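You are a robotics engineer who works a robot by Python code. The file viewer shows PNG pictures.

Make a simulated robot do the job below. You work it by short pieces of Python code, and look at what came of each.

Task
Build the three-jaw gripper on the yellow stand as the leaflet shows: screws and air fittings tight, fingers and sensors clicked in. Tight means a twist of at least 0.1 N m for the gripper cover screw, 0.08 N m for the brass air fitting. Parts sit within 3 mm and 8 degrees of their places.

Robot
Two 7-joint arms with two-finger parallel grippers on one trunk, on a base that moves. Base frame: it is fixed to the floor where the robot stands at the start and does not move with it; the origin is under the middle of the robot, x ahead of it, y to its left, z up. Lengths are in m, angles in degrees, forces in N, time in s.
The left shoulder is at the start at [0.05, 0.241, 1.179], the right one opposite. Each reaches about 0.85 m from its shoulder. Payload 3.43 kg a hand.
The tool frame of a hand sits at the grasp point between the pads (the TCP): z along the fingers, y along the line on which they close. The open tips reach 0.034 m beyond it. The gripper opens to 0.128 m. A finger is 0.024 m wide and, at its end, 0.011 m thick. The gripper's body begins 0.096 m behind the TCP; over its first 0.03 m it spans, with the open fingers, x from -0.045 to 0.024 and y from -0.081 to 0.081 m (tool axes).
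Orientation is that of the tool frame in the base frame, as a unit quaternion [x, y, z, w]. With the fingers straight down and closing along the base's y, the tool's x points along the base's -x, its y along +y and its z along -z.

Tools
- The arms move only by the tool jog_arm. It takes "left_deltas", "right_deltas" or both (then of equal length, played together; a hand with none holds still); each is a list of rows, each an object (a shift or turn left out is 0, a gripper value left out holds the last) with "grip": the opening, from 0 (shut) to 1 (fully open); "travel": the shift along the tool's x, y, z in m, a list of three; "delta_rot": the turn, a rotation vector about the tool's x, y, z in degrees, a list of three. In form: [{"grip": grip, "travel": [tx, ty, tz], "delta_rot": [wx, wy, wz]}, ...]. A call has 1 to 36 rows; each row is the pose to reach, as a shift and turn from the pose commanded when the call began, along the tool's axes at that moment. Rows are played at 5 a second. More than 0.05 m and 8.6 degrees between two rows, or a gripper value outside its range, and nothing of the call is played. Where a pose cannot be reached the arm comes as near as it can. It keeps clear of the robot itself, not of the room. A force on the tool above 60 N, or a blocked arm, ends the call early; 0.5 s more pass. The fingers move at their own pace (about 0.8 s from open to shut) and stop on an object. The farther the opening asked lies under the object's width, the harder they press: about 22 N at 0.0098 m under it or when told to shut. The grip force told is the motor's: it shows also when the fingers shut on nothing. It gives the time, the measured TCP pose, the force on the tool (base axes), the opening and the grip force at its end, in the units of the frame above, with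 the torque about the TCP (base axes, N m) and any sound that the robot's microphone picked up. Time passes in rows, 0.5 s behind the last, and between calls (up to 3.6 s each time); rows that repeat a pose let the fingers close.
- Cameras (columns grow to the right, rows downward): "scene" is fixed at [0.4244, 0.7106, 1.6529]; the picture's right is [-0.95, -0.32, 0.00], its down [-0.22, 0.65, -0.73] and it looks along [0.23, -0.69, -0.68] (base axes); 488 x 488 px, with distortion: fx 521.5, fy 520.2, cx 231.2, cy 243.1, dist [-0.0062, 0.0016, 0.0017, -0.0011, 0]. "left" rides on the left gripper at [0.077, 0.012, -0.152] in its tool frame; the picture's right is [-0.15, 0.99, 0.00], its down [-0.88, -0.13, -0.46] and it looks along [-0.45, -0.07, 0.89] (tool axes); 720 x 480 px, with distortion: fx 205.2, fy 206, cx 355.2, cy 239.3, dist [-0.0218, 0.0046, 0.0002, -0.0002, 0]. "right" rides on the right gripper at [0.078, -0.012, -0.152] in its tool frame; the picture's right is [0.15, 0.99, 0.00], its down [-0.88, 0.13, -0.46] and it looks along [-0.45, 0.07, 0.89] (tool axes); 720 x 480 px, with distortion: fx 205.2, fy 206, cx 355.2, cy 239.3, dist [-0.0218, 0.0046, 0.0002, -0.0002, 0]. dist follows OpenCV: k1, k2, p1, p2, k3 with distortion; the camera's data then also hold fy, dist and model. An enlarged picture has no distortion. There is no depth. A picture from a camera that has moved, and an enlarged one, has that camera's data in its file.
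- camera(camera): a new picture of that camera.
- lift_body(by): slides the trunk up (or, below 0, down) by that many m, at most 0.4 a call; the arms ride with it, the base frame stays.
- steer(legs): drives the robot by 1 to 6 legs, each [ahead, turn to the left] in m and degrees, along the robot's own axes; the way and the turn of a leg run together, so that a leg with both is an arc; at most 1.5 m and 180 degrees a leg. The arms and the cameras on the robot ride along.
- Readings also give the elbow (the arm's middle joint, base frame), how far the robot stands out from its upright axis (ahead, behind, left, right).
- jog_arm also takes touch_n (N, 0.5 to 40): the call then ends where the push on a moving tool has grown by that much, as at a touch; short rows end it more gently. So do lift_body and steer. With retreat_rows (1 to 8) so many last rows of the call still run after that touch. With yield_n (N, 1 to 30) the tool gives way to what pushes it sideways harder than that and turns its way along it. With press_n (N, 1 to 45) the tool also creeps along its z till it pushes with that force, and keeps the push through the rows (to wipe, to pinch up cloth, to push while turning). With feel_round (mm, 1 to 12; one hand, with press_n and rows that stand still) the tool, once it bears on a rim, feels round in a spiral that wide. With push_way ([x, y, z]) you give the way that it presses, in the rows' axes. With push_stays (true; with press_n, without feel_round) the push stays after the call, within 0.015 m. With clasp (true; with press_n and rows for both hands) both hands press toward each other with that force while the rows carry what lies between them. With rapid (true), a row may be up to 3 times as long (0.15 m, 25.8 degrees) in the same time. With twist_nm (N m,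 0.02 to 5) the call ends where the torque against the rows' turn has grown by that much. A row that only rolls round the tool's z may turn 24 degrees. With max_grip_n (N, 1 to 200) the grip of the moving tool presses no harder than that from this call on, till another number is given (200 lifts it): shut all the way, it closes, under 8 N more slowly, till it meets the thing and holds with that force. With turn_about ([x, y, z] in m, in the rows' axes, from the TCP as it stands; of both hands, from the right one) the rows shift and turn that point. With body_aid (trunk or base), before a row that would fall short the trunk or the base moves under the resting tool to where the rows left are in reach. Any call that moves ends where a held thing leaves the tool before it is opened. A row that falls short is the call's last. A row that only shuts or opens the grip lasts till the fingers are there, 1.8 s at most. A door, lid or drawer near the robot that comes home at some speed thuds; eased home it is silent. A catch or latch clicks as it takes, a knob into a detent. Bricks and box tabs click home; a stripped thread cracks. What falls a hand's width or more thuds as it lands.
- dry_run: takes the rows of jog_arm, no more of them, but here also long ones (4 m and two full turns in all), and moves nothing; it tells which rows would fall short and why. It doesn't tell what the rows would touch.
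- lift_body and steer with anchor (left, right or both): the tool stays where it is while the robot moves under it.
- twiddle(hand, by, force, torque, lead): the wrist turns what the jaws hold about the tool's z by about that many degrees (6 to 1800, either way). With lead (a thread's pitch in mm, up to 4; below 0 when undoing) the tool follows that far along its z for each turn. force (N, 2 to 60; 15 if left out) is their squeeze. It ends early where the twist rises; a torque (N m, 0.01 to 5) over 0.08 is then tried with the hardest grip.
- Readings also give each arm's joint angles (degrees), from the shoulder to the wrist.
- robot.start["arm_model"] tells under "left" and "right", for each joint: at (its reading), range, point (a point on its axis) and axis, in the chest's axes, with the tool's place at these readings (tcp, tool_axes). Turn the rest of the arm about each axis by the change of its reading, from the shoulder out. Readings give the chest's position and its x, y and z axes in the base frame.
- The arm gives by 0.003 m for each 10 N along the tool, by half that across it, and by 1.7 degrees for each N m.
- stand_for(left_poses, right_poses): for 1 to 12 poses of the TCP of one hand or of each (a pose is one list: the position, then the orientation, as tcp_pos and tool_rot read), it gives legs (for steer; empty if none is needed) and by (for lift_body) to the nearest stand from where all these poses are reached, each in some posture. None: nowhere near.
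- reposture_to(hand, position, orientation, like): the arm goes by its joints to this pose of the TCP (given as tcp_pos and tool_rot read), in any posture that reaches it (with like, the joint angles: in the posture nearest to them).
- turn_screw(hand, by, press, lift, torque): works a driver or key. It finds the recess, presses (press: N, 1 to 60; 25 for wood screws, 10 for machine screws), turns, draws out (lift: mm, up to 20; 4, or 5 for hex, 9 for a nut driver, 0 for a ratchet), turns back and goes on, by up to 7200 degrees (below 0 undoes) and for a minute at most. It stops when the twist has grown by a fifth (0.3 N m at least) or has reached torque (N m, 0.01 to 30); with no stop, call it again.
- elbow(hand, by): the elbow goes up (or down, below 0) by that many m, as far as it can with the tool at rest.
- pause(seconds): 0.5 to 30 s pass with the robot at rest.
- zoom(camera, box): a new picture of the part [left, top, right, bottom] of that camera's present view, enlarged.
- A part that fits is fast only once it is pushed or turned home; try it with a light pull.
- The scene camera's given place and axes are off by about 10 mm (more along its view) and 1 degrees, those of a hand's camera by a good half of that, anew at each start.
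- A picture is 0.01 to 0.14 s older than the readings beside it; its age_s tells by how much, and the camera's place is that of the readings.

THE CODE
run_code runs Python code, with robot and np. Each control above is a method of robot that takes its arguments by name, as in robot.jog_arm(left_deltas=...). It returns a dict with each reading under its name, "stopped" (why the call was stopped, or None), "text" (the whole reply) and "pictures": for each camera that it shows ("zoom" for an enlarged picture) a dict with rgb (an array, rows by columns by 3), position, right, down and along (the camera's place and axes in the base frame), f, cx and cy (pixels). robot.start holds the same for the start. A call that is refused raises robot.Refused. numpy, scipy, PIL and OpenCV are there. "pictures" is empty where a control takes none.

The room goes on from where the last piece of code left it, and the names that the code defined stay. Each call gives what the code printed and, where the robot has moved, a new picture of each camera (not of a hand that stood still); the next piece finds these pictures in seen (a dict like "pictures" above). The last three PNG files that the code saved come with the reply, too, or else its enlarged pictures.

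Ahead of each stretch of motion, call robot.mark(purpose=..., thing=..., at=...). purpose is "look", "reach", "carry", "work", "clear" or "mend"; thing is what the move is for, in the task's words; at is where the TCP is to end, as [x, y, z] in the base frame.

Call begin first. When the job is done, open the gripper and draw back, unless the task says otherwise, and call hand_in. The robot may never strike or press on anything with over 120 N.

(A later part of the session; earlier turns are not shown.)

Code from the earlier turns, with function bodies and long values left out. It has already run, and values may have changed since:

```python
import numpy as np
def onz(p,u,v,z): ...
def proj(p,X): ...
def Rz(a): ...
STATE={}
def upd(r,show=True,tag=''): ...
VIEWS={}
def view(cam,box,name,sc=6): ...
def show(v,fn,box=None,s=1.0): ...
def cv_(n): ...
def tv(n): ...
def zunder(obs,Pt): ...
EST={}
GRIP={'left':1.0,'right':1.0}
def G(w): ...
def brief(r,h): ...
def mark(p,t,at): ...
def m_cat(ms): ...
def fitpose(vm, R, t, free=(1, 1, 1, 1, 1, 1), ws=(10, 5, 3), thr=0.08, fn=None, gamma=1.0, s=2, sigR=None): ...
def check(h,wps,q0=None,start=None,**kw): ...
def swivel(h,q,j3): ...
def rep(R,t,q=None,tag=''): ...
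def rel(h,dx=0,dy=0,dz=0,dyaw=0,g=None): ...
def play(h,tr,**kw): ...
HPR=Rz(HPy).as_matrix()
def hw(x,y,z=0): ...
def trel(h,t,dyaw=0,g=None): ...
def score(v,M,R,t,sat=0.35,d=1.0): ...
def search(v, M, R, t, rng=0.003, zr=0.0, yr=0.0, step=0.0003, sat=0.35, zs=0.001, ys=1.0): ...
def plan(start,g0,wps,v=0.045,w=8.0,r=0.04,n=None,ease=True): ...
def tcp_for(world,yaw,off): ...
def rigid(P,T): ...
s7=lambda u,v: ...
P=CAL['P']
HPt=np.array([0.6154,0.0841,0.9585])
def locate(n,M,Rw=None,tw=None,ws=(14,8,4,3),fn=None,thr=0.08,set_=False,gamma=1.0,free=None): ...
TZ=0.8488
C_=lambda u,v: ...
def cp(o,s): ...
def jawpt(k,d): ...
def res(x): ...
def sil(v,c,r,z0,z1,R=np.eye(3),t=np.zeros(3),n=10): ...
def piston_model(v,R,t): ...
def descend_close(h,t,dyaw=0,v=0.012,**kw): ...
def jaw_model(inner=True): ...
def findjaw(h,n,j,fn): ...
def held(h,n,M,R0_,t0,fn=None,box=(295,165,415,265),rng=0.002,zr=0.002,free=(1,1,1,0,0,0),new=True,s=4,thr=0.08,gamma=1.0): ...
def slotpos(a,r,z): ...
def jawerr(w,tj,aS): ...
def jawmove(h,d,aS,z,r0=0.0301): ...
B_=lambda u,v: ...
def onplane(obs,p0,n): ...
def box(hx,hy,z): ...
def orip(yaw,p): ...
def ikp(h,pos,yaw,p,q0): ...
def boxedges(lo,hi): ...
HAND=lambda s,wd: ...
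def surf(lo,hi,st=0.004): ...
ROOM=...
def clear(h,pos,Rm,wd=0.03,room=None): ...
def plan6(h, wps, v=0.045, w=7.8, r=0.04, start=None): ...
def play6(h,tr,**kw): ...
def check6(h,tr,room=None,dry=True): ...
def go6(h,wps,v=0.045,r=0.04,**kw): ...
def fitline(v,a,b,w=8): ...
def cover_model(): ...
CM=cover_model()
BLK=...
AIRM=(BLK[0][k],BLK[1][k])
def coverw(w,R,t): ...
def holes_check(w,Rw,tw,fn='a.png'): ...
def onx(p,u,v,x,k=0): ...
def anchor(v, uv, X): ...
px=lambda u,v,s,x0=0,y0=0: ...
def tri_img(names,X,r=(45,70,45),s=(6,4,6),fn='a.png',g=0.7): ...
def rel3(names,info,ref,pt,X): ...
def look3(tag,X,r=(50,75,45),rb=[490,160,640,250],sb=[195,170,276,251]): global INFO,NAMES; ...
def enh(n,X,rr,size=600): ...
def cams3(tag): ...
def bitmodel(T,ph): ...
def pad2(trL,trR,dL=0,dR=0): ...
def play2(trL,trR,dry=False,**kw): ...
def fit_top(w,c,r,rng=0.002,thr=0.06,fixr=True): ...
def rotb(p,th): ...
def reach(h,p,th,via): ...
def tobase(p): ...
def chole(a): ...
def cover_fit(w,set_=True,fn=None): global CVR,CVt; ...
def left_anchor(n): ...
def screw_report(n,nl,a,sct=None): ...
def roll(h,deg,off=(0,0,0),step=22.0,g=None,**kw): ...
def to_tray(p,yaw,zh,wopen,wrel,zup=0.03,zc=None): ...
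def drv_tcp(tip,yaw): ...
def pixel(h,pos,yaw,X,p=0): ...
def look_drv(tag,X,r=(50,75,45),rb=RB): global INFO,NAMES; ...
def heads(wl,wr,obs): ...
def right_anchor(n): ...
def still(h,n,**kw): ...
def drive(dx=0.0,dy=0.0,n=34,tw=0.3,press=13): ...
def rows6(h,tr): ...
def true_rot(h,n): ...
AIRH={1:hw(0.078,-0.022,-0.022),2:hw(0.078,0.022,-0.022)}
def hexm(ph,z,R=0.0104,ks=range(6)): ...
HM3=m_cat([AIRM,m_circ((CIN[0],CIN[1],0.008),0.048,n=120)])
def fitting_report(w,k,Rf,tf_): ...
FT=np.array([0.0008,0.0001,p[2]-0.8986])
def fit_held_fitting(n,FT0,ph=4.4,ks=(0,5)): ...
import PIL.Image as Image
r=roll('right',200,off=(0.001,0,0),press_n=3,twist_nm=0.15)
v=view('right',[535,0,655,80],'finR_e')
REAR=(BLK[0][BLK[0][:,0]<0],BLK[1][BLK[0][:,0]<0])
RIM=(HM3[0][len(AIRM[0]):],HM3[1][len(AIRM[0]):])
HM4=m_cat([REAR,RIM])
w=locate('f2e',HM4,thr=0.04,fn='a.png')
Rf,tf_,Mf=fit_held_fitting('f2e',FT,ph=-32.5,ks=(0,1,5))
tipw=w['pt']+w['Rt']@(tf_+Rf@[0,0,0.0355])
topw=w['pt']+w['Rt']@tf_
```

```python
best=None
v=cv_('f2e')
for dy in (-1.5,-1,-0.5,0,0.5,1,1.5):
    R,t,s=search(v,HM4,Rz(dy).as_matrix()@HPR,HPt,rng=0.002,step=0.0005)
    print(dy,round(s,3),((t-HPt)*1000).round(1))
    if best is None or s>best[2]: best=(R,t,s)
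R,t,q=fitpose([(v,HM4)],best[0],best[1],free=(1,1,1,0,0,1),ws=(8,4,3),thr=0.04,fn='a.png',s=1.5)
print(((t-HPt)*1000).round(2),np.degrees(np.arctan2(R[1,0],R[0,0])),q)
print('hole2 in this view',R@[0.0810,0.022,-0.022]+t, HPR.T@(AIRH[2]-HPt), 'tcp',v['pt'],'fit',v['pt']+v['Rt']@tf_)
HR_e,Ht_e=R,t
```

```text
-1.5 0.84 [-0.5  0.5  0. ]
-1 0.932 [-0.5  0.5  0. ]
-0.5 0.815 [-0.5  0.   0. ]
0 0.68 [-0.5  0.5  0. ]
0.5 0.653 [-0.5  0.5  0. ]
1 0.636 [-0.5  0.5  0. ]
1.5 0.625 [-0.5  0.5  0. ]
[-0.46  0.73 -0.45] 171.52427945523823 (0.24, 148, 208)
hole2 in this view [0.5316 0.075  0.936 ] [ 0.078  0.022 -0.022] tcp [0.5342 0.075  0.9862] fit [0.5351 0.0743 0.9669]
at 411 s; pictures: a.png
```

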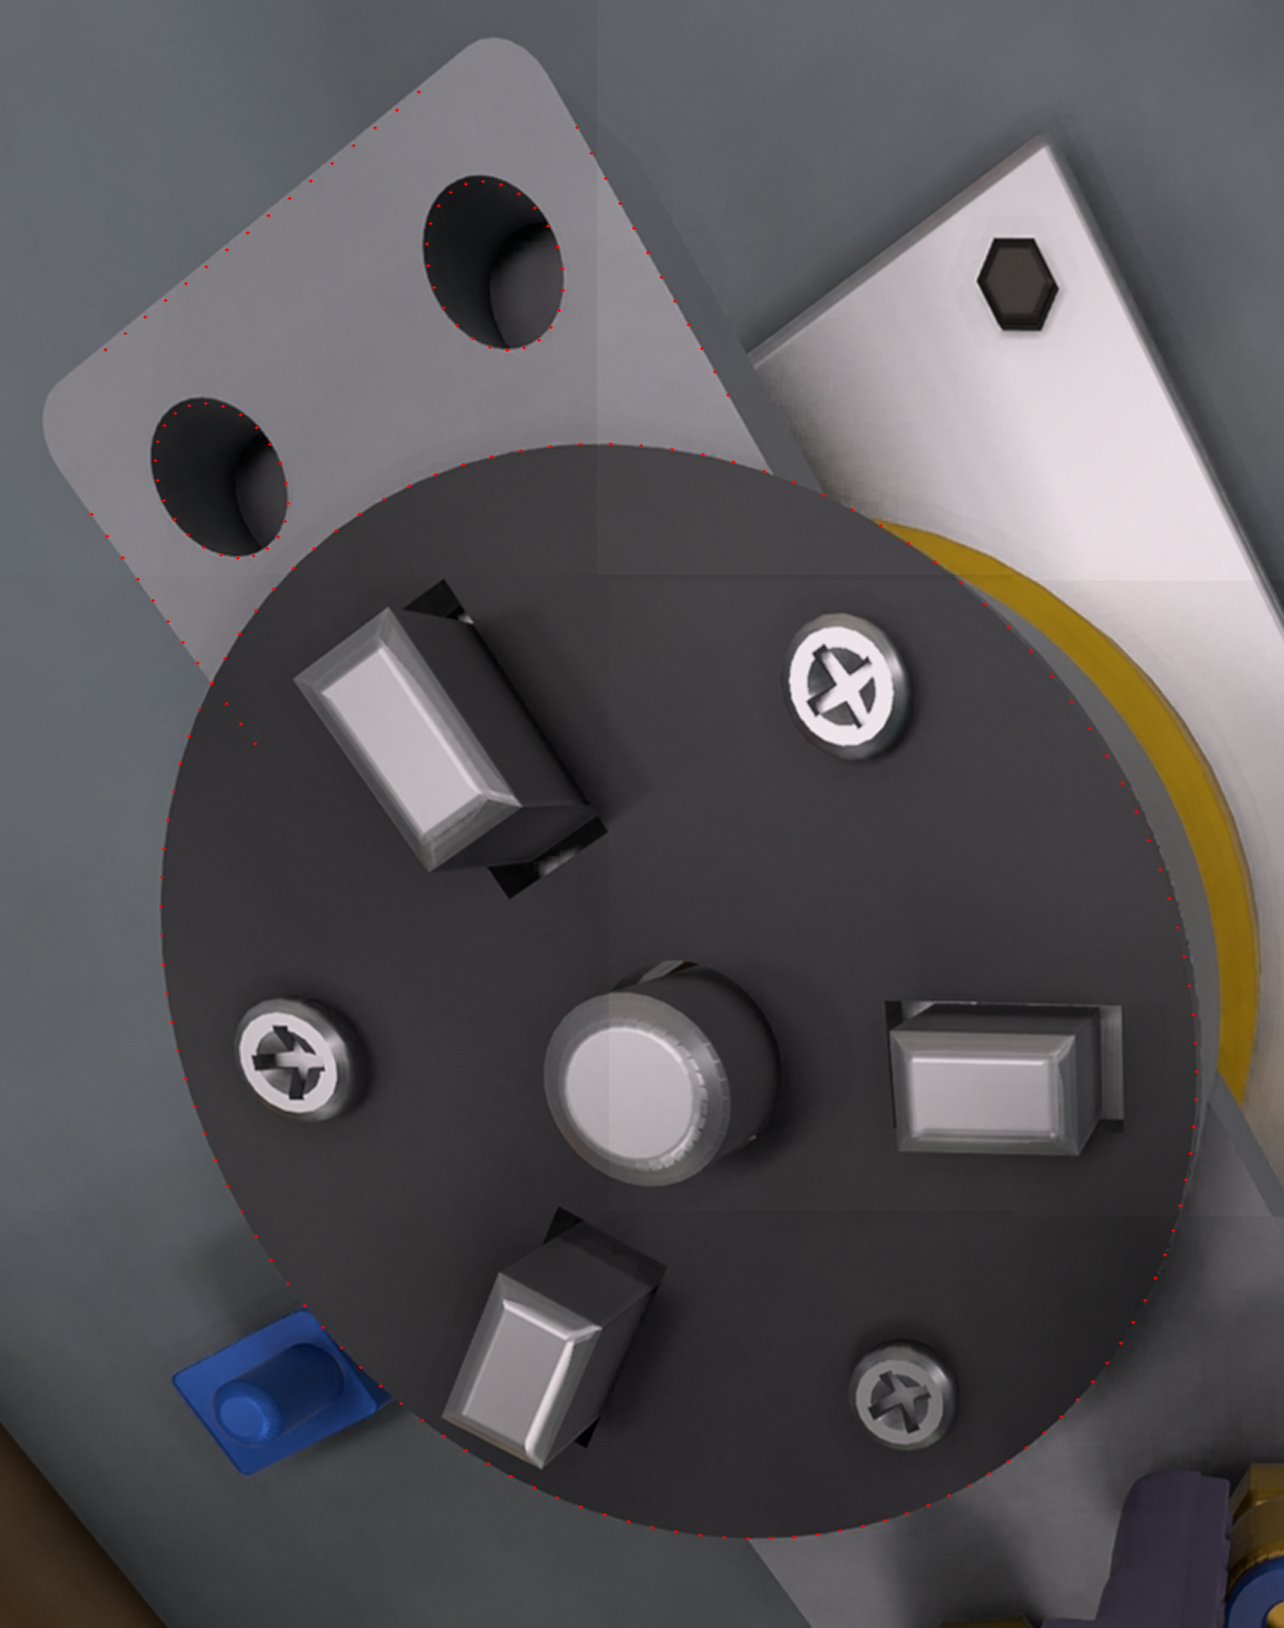

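```python
mark('work','brass air fitting',np.array(EST['right'][:3])-[0,0,0.003])
r=robot.twiddle(hand='right',by=1620,force=15,torque=0.16,lead=1.0); upd(r,False); brief(r,'right')
```

```text
t 471.2 | stopped: it turns too hard, or the strokes slip, at about 0.15 N m
  right tcp [0.5338, 0.0728, 0.9854] yaw 152.93 tilt [-0.59  0.5 ] est [   0.5343    0.0731    0.9861 -225.1781] F [-0.1, -0.1, 0.1] T [0.02, 0.02, -0.01] w 0.0258 gf 0.1 q [106.5, -5.9, -94.0, 103.7, -74.8, 80.1, 133.2]
  >> fingers rolled: 870.0
  >> strokes: 7
  >> stopped: it turns too hard, or the strokes slip, at about 0.15 N m
at 471 s; pictures: scene, right
```

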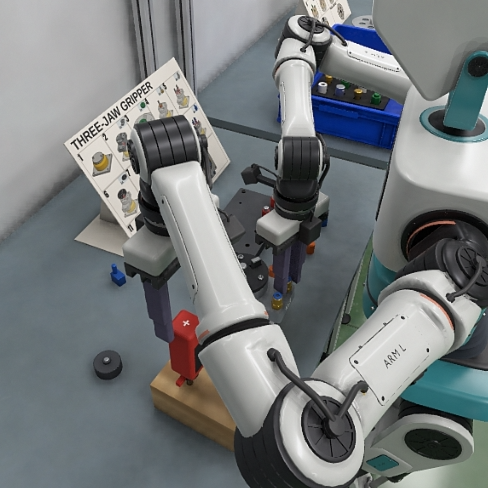

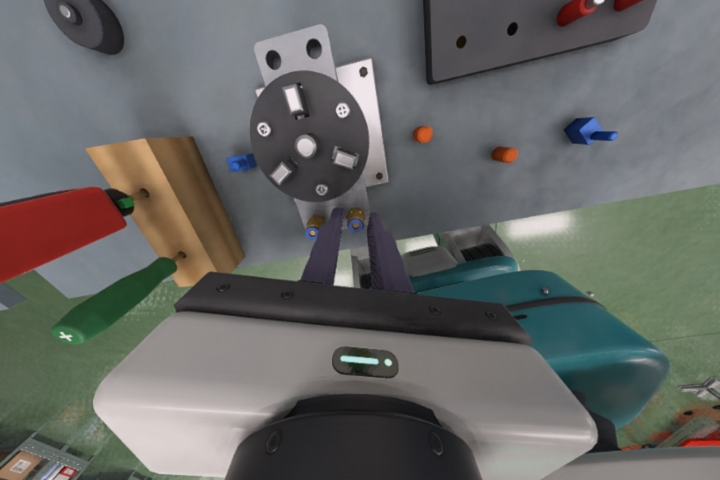

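```python
h='right'
EST[h]=np.r_[STATE['right_tcp_pos'],-207.07]; GRIP[h]=G(0.0258)
v=view('right',[240,15,400,250],'f2f')
show(v,'a.png',box=[240,1000,900,1410],s=2.5)
v=view('right',[540,100,650,170],'finR_f'); show(v,'b.png',s=2)
v=view('right',[215,130,295,190],'finL1_f'); show(v,'c.png',s=2)
v=view('right',[400,110,530,180],'tips_f')
def locate2(n,M,yr=1.5,fn=None,thr=0.04,free=(1,1,1,0,0,1)):
    v=cv_(n); best=None
    for dy in np.arange(-yr,yr+0.01,0.5):
        R,t,s=search(v,M,Rz(dy).as_matrix()@HPR,HPt,rng=0.003,step=0.0005)
        if best is None or s>best[2]: best=(R,t,s)
    R,t,q=fitpose([(v,M)],best[0],best[1],free=free,ws=(8,4,3),thr=thr,fn=fn,s=1.5)
    print(n,'housing at',((t-HPt)*1000).round(2),'yaw %.2f'%np.degrees(np.arctan2(R[1,0],R[0,0])),q)
    return v,R,t
v,R,t=locate2('f2f',HM4)
for k in (1,2):
    c=R@(HPR.T@(AIRH[k]-HPt))+t
    for z in (0.026,0.027,0.028,0.029,0.030,0.031):
        x,q,n=fit_top(v,c+[0,0,z],0.003,rng=0.003)
        print(k,z,((x[:3]-c)*1000).round(2),q,n)
```

```text
f2f housing at [-1.16  1.05  0.63] yaw 172.26 (0.21, 165, 208)
1 0.026 [-0.45  0.64 26.  ] 0.09 [90]
1 0.027 [-0.06  0.24 27.  ] 0.14 [90]
1 0.028 [ 0.33 -0.15 28.  ] 0.23 [89]
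1 0.029 [ 0.72 -0.55 29.  ] 0.3 [89]
1 0.03 [ 1.09 -0.96 30.  ] 0.41 [86]
1 0.031 [ 1.45 -1.4  31.  ] 0.36 [78]
2 0.026 [-0.51  0.18 26.  ] 0.11 [87]
2 0.027 [-0.09  0.02 27.  ] 0.15 [85]
2 0.028 [ 0.34 -0.13 28.  ] 0.29 [83]
2 0.029 [ 0.75 -0.31 29.  ] 0.39 [81]
2 0.03 [ 1.2  -0.39 30.  ] 0.44 [75]
2 0.031 [ 1.64 -0.51 31.  ] 0.51 [73]
at 471 s; pictures: a.png, b.png, c.png
```

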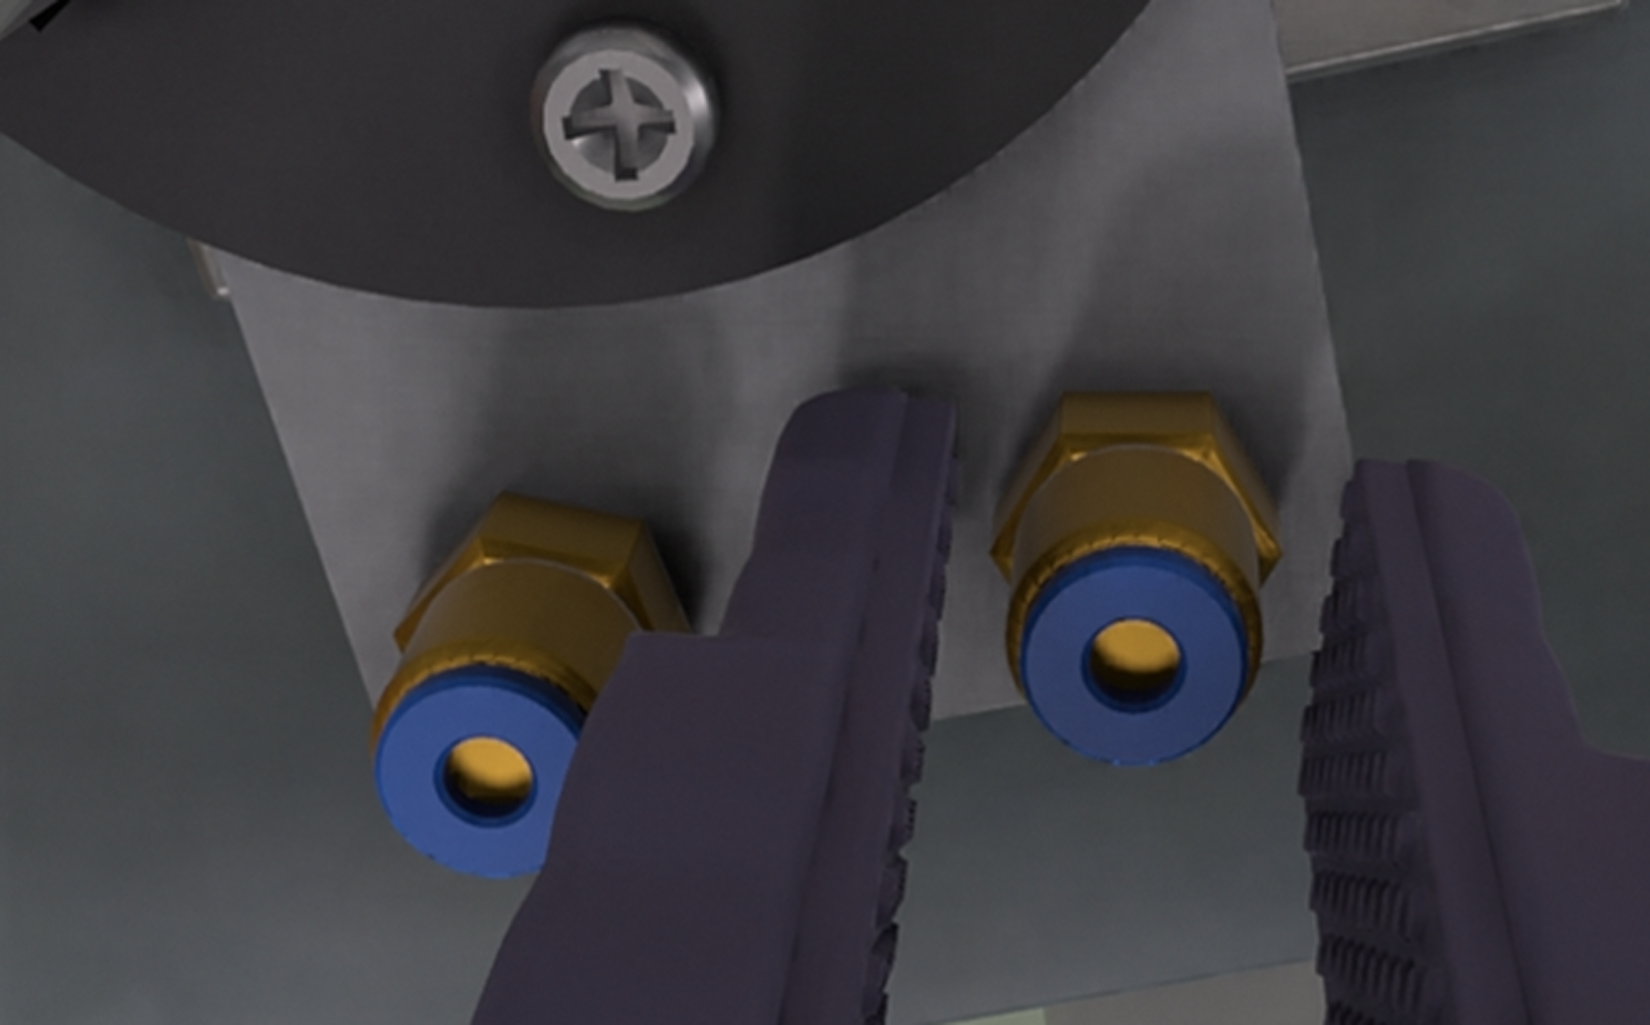

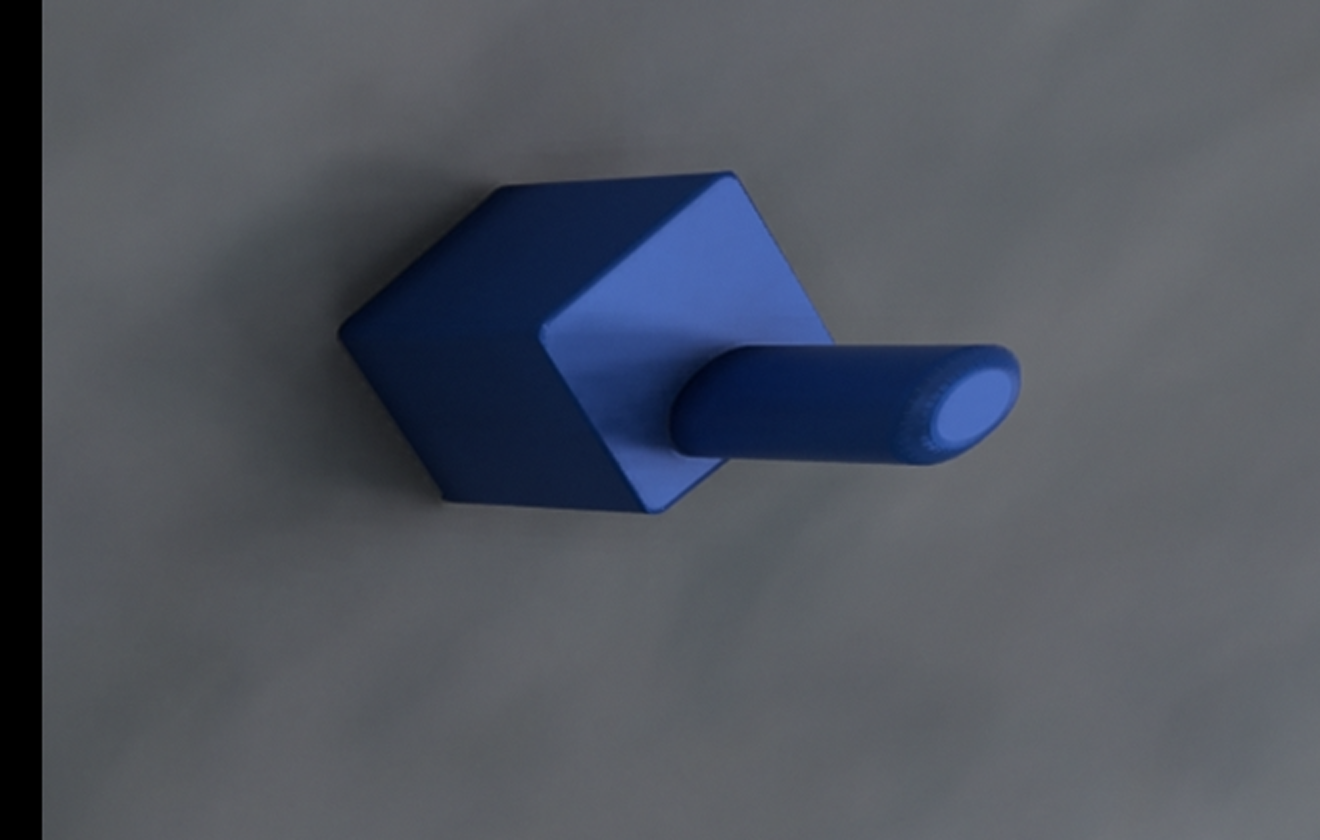

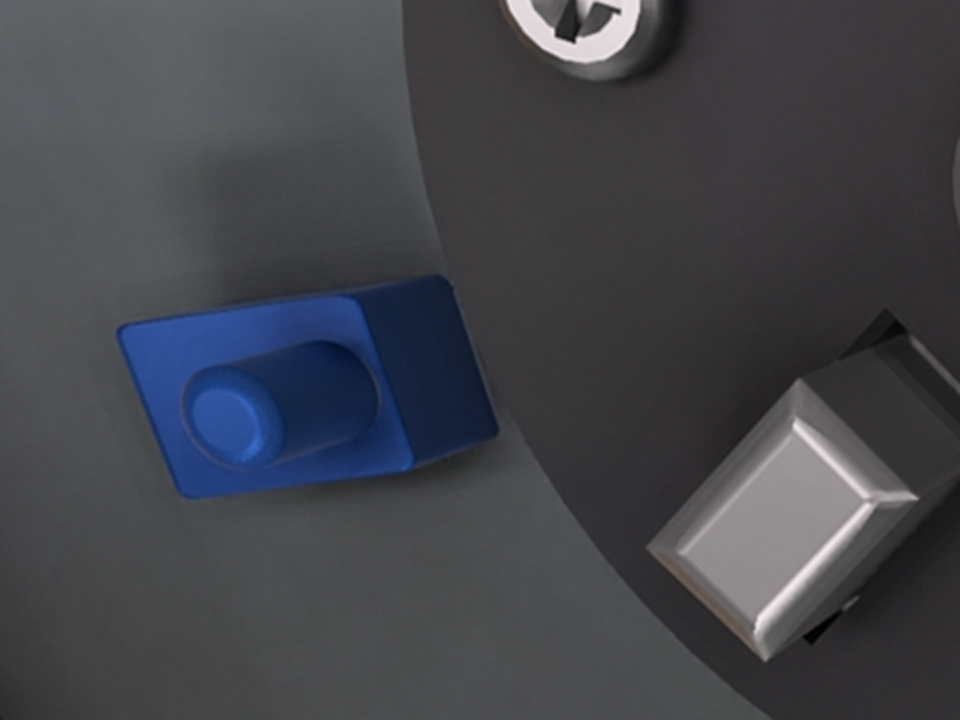

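```python
a=cv_('finR_f')
B0=[onz(a,*px(u,v_,2,0,0),TZ) for u,v_ in ((336,330),(500,186),(444,503))]
print(np.round(B0,4))
for b,(u,v_) in zip(B0,((538,331),(733,168),(652,518))): print(zunder((a,*px(u,v_,2,0,0)),b).round(4))
print(np.linalg.norm(B0[1]-B0[0]),np.linalg.norm(B0[2]-B0[0]),np.degrees(np.arctan2(*(B0[1]-B0[0])[1::-1])),np.degrees(np.arctan2(*(B0[2]-B0[0])[1::-1])))
print('pin',onz(a,*px(975,406,2,0,0),0.8915))
a=cv_('finL1_f')
for z in (0.869,0.871):
    T=[onz(a,*px(u,v_,2,0,0),z) for u,v_ in ((115,325),(355,292),(416,470),(182,500))]
    print(np.round(T,4),[round(np.linalg.norm(T[i]-T[i-1]),4) for i in range(4)],np.degrees(np.arctan2(*(T[1]-T[0])[1::-1])))
print(onz(a,*px(447,274,2,0,0),TZ),onz(a,*px(501,434,2,0,0),TZ),'pin',onz(a,*px(221,419,2,0,0),0.8915))
print([k for k in VIEWS if 'leaf' in k.lower() or 'lf' in k.lower()], len(VIEWS))
```

```text
[[ 0.5269 -0.2086  0.8488]
 [ 0.5359 -0.2228  0.8488]
 [ 0.5048 -0.2218  0.8488]]
[ 0.5267 -0.2085  0.8708]
[ 0.5361 -0.2228  0.8717]
[ 0.5045 -0.2217  0.8713]
0.016758069896312153 0.025770199508305305 -57.77330069980473 -149.10624835920794
pin [ 0.5133 -0.2282  0.8915]
[[0.6384 0.2158 0.869 ]
 [0.6329 0.1897 0.869 ]
 [0.6151 0.1936 0.869 ]
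 [0.6208 0.2198 0.869 ]] [np.float64(0.0181), np.float64(0.0267), np.float64(0.0182), np.float64(0.0268)] -102.01088159497414
[[0.6382 0.2146 0.871 ]
 [0.6327 0.1886 0.871 ]
 [0.6151 0.1925 0.871 ]
 [0.6207 0.2186 0.871 ]] [np.float64(0.018), np.float64(0.0265), np.float64(0.0181), np.float64(0.0266)] -102.01088159497407
[0.6326 0.1891 0.8488] [0.6155 0.1927 0.8488] pin [0.6255 0.1974 0.8915]
[] 185
at 471 s; pictures: none, as the robot has not moved
```

```python
print(list(VIEWS.keys()))
print({k:np.round(v,4) for k,v in P.items()})
print(ROOM)
```

```text
['R1', 'S1', 'R2', 'L2', 'L2b', 'L0a', 'L0b', 'R0', 'S0', 'R2g', 'L2g', 'R3', 'L3', 'L3b', 'L3c', 'R4', 'R5', 'S5', 'R6', 'S6', 'S7', 'R8', 'R9', 'R9b', 'S9', 'R10', 'R10b', 'S10', 'R11', 'R12', 'R13', 'R14', 'L15', 'L15b', 'L16', 'L17', 'L18', 'R19', 'L19', 'S19', 'R20', 'R21', 'R22', 'R23', 'R24', 'R24b', 'L25', 'L25c', 'L26', 'L27', 'L28', 'L29', 'S29', 'R29', 'L30', 'S30', 'S30b', 'L31', 'L32', 'L33', 'L34', 'L35', 'L36', 'L37', 'L38', 'L39', 'L40', 'cv_h1', 'cv_h2', 'cv_h3', 'cv_h4', 'cv_h5', 'cv_h6', 'dr_1', 'dr_2', 'sc_1', 'sc_1r', 'sc_1s', 'sc_2s', 'sc_2r', 'sc_2', 'sc_3s', 'sc_3r', 'sc_3', 'dr_3', 'sc_4s', 'sc_4r', 'sc_4', 'sc_5s', 'sc_5r', 'sc_5', 'sc_6s', 'sc_6r', 'sc_6', 'sc_7s', 'sc_7r', 'sc_7', 'sc_8s', 'sc_8r', 'sc_8', 's1_a', 's1_as', 's1_w', 's1_b', 's1_c', 's1_cl', 's1_cr', 's1_d', 's1_dl', 's1_ds', 's1_e', 's1_f', 's2_a', 's2_al', 's2_as', 's2_b', 's2_d', 's2_dl', 's2_e', 's2_f', 's2_g', 's2_h', 's3_a', 's3_as', 's3_b', 's3_c', 's3_d', 's3_dl', 's3_e', 's3_f', 'd1s', 'd1r', 'd1', 'd2s', 'd2r', 'd2', 'd3s', 'd3r', 'd3', 'd4s', 'd4r', 'd4', 'd5s', 'd5r', 'd5', 'dr_5', 'd6s', 'd6r', 'd6', 'd7s', 'd7r', 'd7', 'd8s', 'd8r', 'd8', 'd9s', 'd9r', 'd9', 'f2_a', 'r1', 'r1s', 'f2_b', 'r2s', 'r3', 'f2_c', 'f2_d',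 'f2_dl', 'f2_ds', 'f2_e', 'f2_f', 'f2_g', 'f2_gs', 'f1_a', 'f1_as', 'f1_c', 'f1_d', 'f1_e', 'f2c', 'f2d', 'f2e', 'finR_e', 'f2f', 'finR_f', 'finL1_f', 'tips_f']
{'AL': array([0.5407, 0.116 , 0.9365]), 'AR': array([0.5349, 0.0724, 0.9365]), 'HA': array([0.5798, 0.0886, 0.9585]), 'HB': array([0.6294, 0.0507, 0.9586]), 'HC': array([0.6374, 0.1126, 0.9586]), 'aM': array([ 0.6799, -0.3344,  0.8754]), 'aP': array([ 0.7217, -0.3481,  0.8754]), 'bBL': array([0.68  , 0.1344, 0.8615]), 'bBR': array([0.6652, 0.0194, 0.8615]), 'bFL': array([0.5652, 0.1493, 0.8615]), 'bFR': array([0.5505, 0.0343, 0.8615]), 'c1': array([0.8158, 0.2439, 0.8784]), 'c2': array([0.7661, 0.282 , 0.8786]), 'c3': array([0.8237, 0.3061, 0.8785]), 'finL1': array([0.6258, 0.1951, 0.892 ]), 'finL2': array([0.8879, 0.0802, 0.892 ]), 'finR': array([ 0.5143, -0.2272,  0.892 ]), 'fit1': array([ 0.6545, -0.0818,  0.8986]), 'fit2': array([ 0.6476, -0.1312,  0.8986]), 'green': array([0.5533, 0.3118, 1.045 ]), 'hA': array([ 0.6876, -0.3812,  0.8974]), 'hB': array([ 0.7003, -0.4423,  0.8974]), 'hC': array([ 0.6411, -0.4227,  0.8974]), 'jawL1': array([0.8005, 0.1488, 0.8869]), 'jawL2': array([0.6624, 0.3785, 0.8869]), 'peg': array([0.8019, 0.2775, 0.8766]), 'pinB': array([0.6192, 0.1171, 0.9191]), 'pinS': array([0.6109, 0.0515, 0.9189]), 'piston': array([0.9317, 0.1542, 0.9006]), 'red': array([0.6349, 0.2977, 1.0752]), 'ring': array([ 0.5285, -0.3422,  0.8608]), 'ring3': array([ 0.5295, -0.2738,  0.8608]), 'scr1': array([ 0.7256, -0.1161,  0.8821]), 'scr2': array([ 0.719 , -0.1655,  0.8821]), 'scr3': array([ 0.7126, -0.2151,  0.8821]), 'sen1': array([ 0.6414, -0.1806,  0.9029]), 'sen2': array([ 0.6351, -0.2303,  0.9029]), 'tbL': array([ 0.7418, -0.0763,  0.8742]), 'tbR': array([ 0.718 , -0.2583,  0.8742]), 'tip1': array([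 0.5821, -0.0299,  0.8765]), 'tip2': array([ 0.5243, -0.1267,  0.8765]), 'tip3': array([ 0.8008, -0.0014,  0.8765]), 'w1': array([0.6932, 0.3187, 0.9187]), 'w1b': array([0.6936, 0.3185, 0.8489]), 'w2': array([0.4928, 0.2924, 0.9187]), 'w3': array([0.508 , 0.3604, 0.9187]), 'w4': array([0.6783, 0.2503, 0.9187]), 'w4b': array([0.6784, 0.2503, 0.8489])}
{'red': ((0.6349, 0.2977), -12.7, (0.021, 0.021), (0.97, 1.076)), 'bar': ((0.6357, 0.3012), -12.7, (0.004, 0.027), (0.95, 0.963)), 'green': ((0.5535, 0.3118), 0, (0.017, 0.017), (0.92, 1.046)), 'block': ((0.5932, 0.3056), -12.7, (0.095, 0.035), (0.84, 0.919))}
at 471 s; pictures: none, as the robot has not moved
```

```python
for k in ['R1','S1','R2','L2','L2b','L0a','L0b','R0','S0','S5','S6','S7','S9','S10','S19','S29','S30','S30b']:
    v=VIEWS[k]; uv=proj(cv_(k) if 'cam' in v else v,np.array([[0.89,-0.19,0.98]]))
    print(k,v['rgb'].shape,uv.round(0))
import os
print([f for f in os.listdir('.') if f.endswith('png')][:80])
```

```text
R1 (1680, 1380, 3) [[2871.  247.]]
S1 (720, 840, 3) [[-822.  759.]]
R2 (1500, 1740, 3) [[ 2738. -1211.]]
L2 (1020, 1800, 3) [[ 861. 1300.]]
L2b (1020, 1380, 3) [[-699. 1720.]]
L0a (482, 720, 3) [[ -75. 1036.]]
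L0b (482, 720, 3) [[ 586. 1023.]]
R0 (482, 720, 3) [[355. 981.]]
S0 (2928, 2928, 3) [[978. 939.]]
S5 (750, 660, 3) [[-162. -441.]]
S6 (630, 660, 3) [[-162. -561.]]
S7 (630, 660, 3) [[-162. -561.]]
S9 (660, 660, 3) [[-582.   39.]]
S10 (660, 660, 3) [[-582.   39.]]
S19 (510, 630, 3) [[-192. -591.]]
S29 (690, 690, 3) [[-312.  819.]]
S30 (990, 660, 3) [[ 198. -801.]]
S30b (540, 630, 3) [[-192. -531.]]
['r.png', 'leaf.png', 'a.png', 'c.png', 's.png', 'l.png', 'big0.png', 'b.png']
at 471 s; pictures: none, as the robot has not moved
```

```python
im=Image.open('leaf.png'); print(im.size)
im.save('a.png')
show(VIEWS['S0'],'b.png',box=[700,750,1420,1500],s=2.5)
```

```text
(2000, 1500)
at 471 s; pictures: a.png, b.png
```

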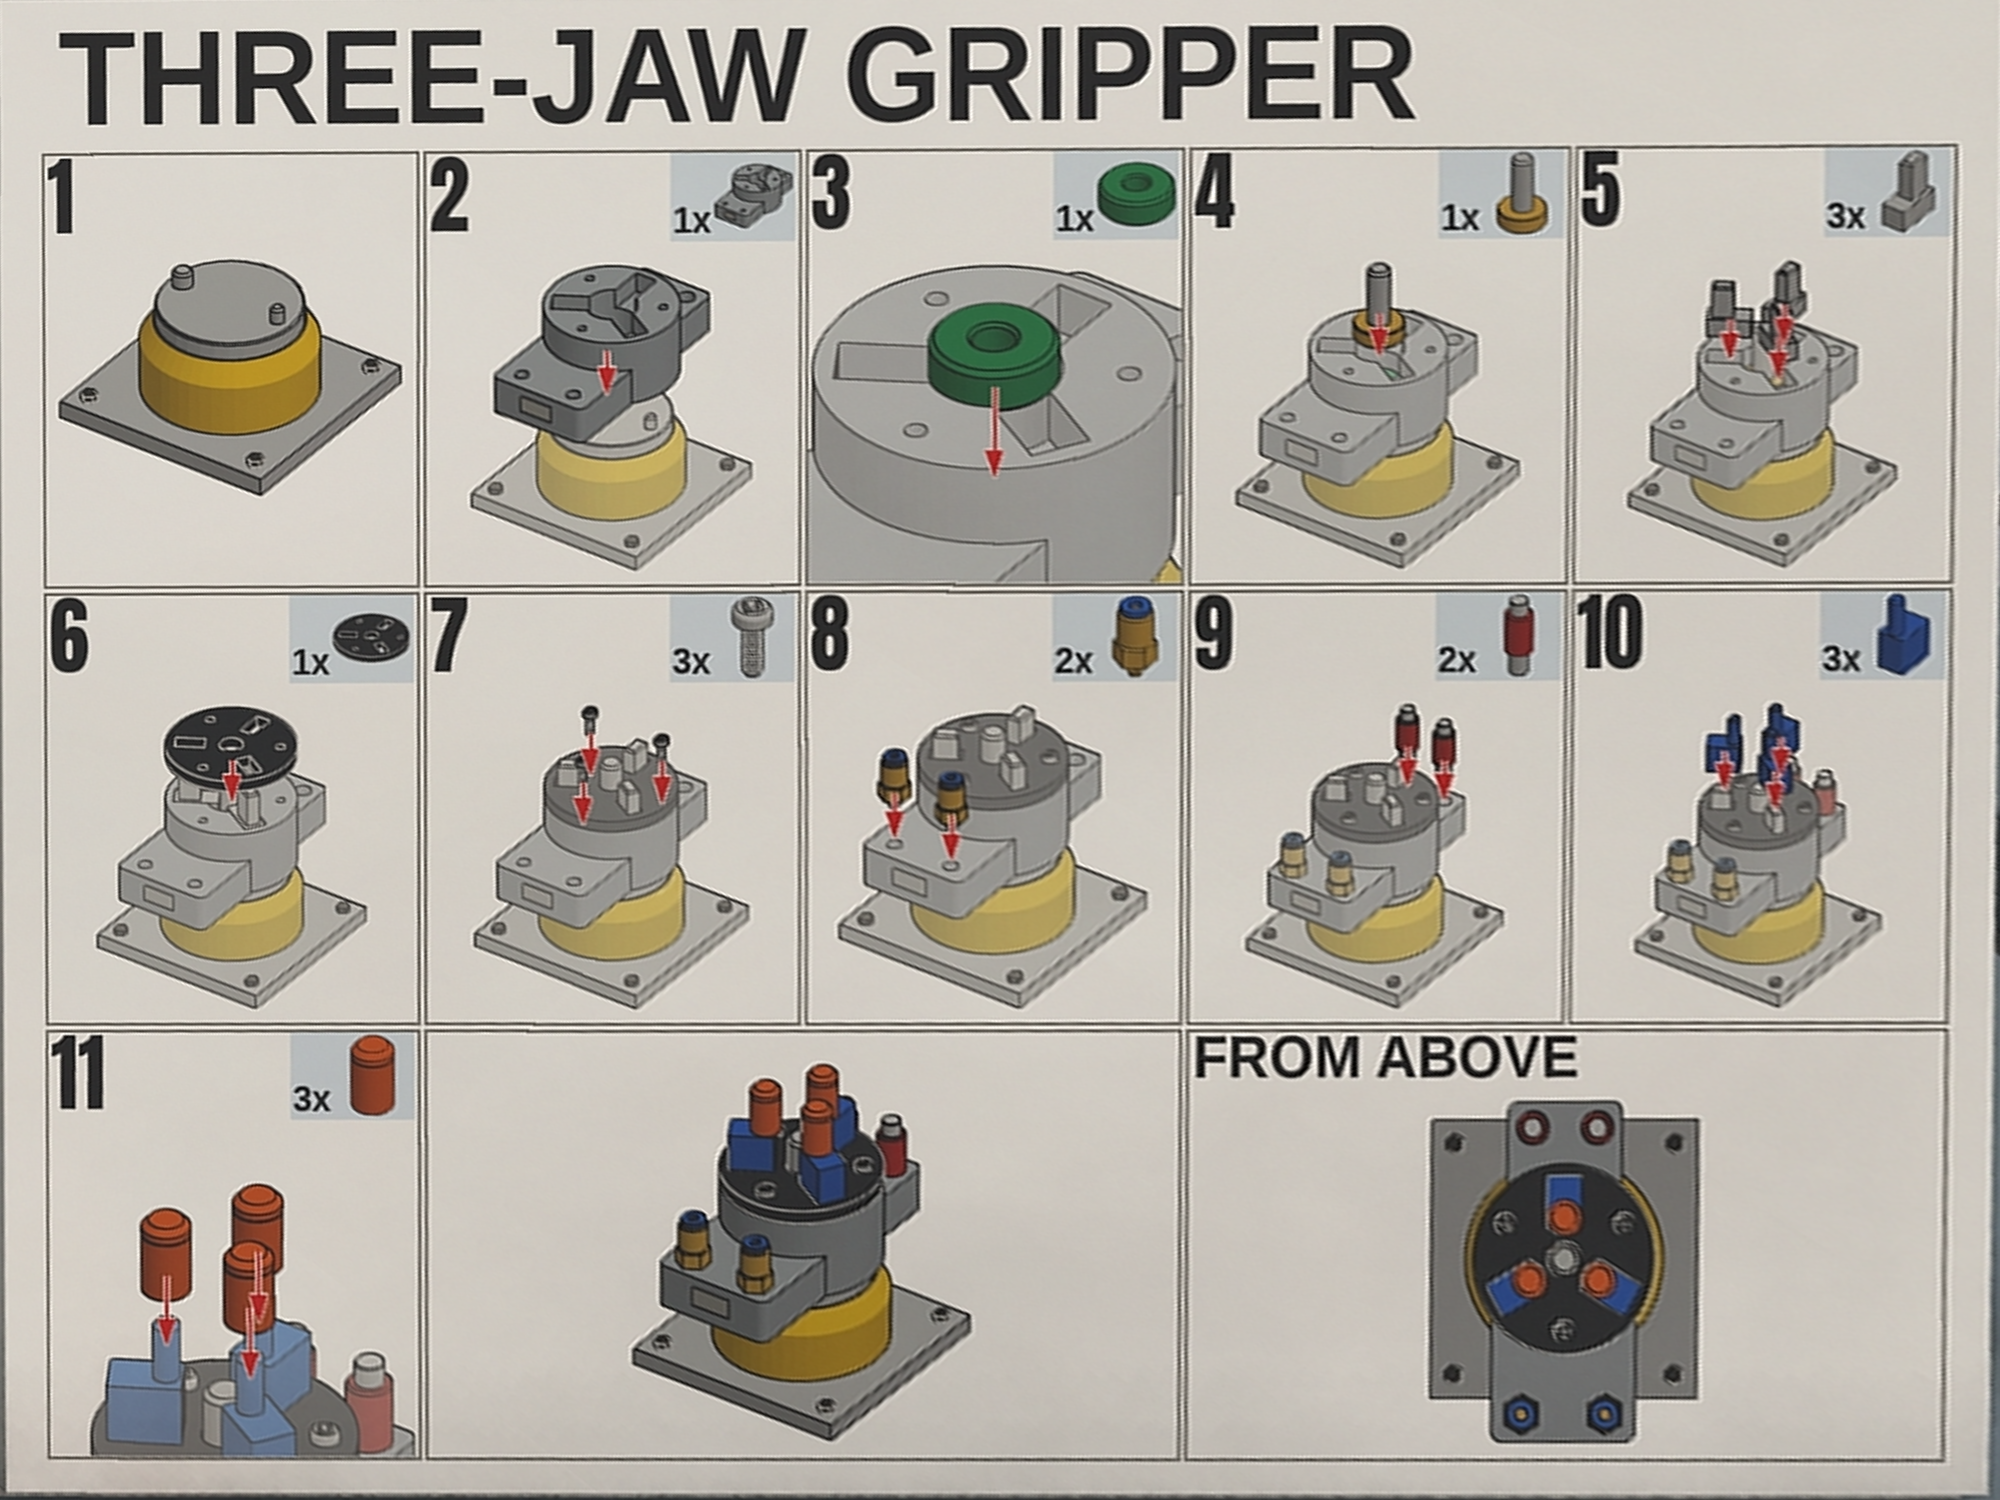

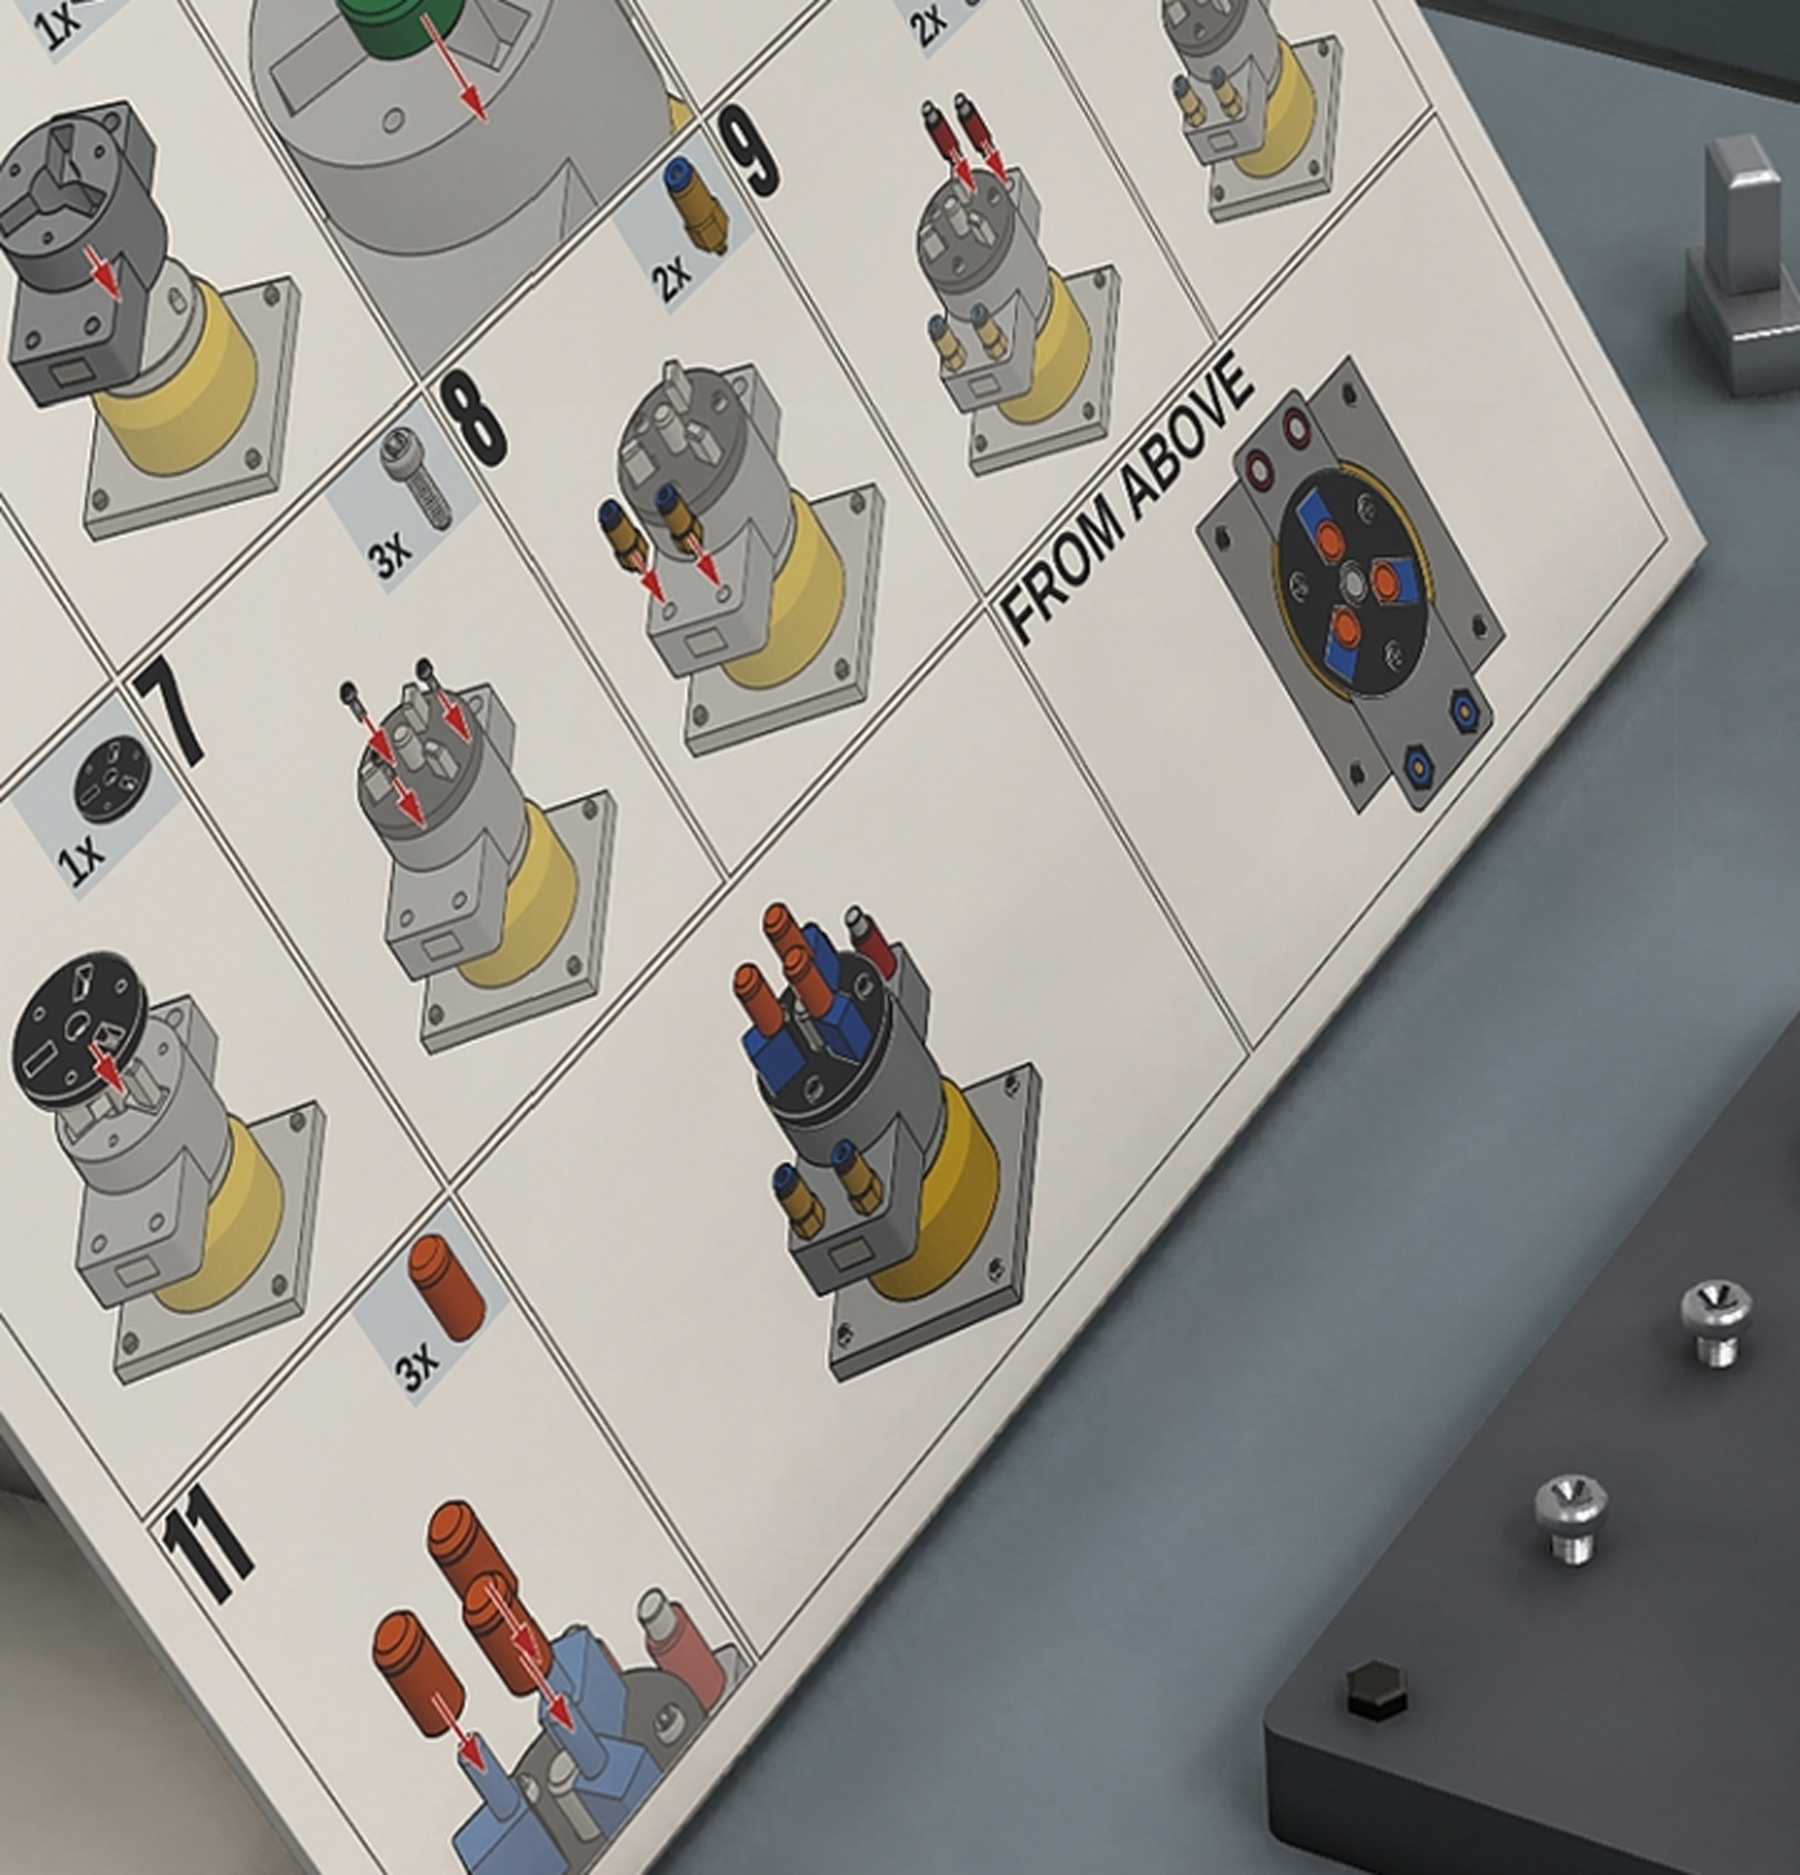

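```python
wt=tv('f2f')
for nm,(u,v_) in dict(tip_in=(955,402),tip_out=(790,412),step_in=(720,637),step_out=(632,632),up=(470,1024),r_tip_in=(1355,462),r_tip_out=(1520,515),r_step_in=(1582,747)).items():
    print(nm,[onx(wt,*px(u,v_,2.5,240,1000),x).round(4) for x in (0.012,)])
v=view('scene',[120,250,200,360],'Lfing'); show(v,'a.png',s=2)
```

```text
tip_in [array([ 0.012 , -0.0138,  0.0328])]
tip_out [array([ 0.012 , -0.0242,  0.0265])]
step_in [array([ 0.012 , -0.0243, -0.0105])]
step_out [array([ 0.012 , -0.0289, -0.0113])]
up [array([ 0.012 , -0.0295, -0.0532])]
r_tip_in [array([0.012 , 0.0133, 0.0314])]
r_tip_out [array([0.012 , 0.0239, 0.0254])]
r_step_in [array([ 0.012 ,  0.0235, -0.0104])]
at 471 s; pictures: a.png
```

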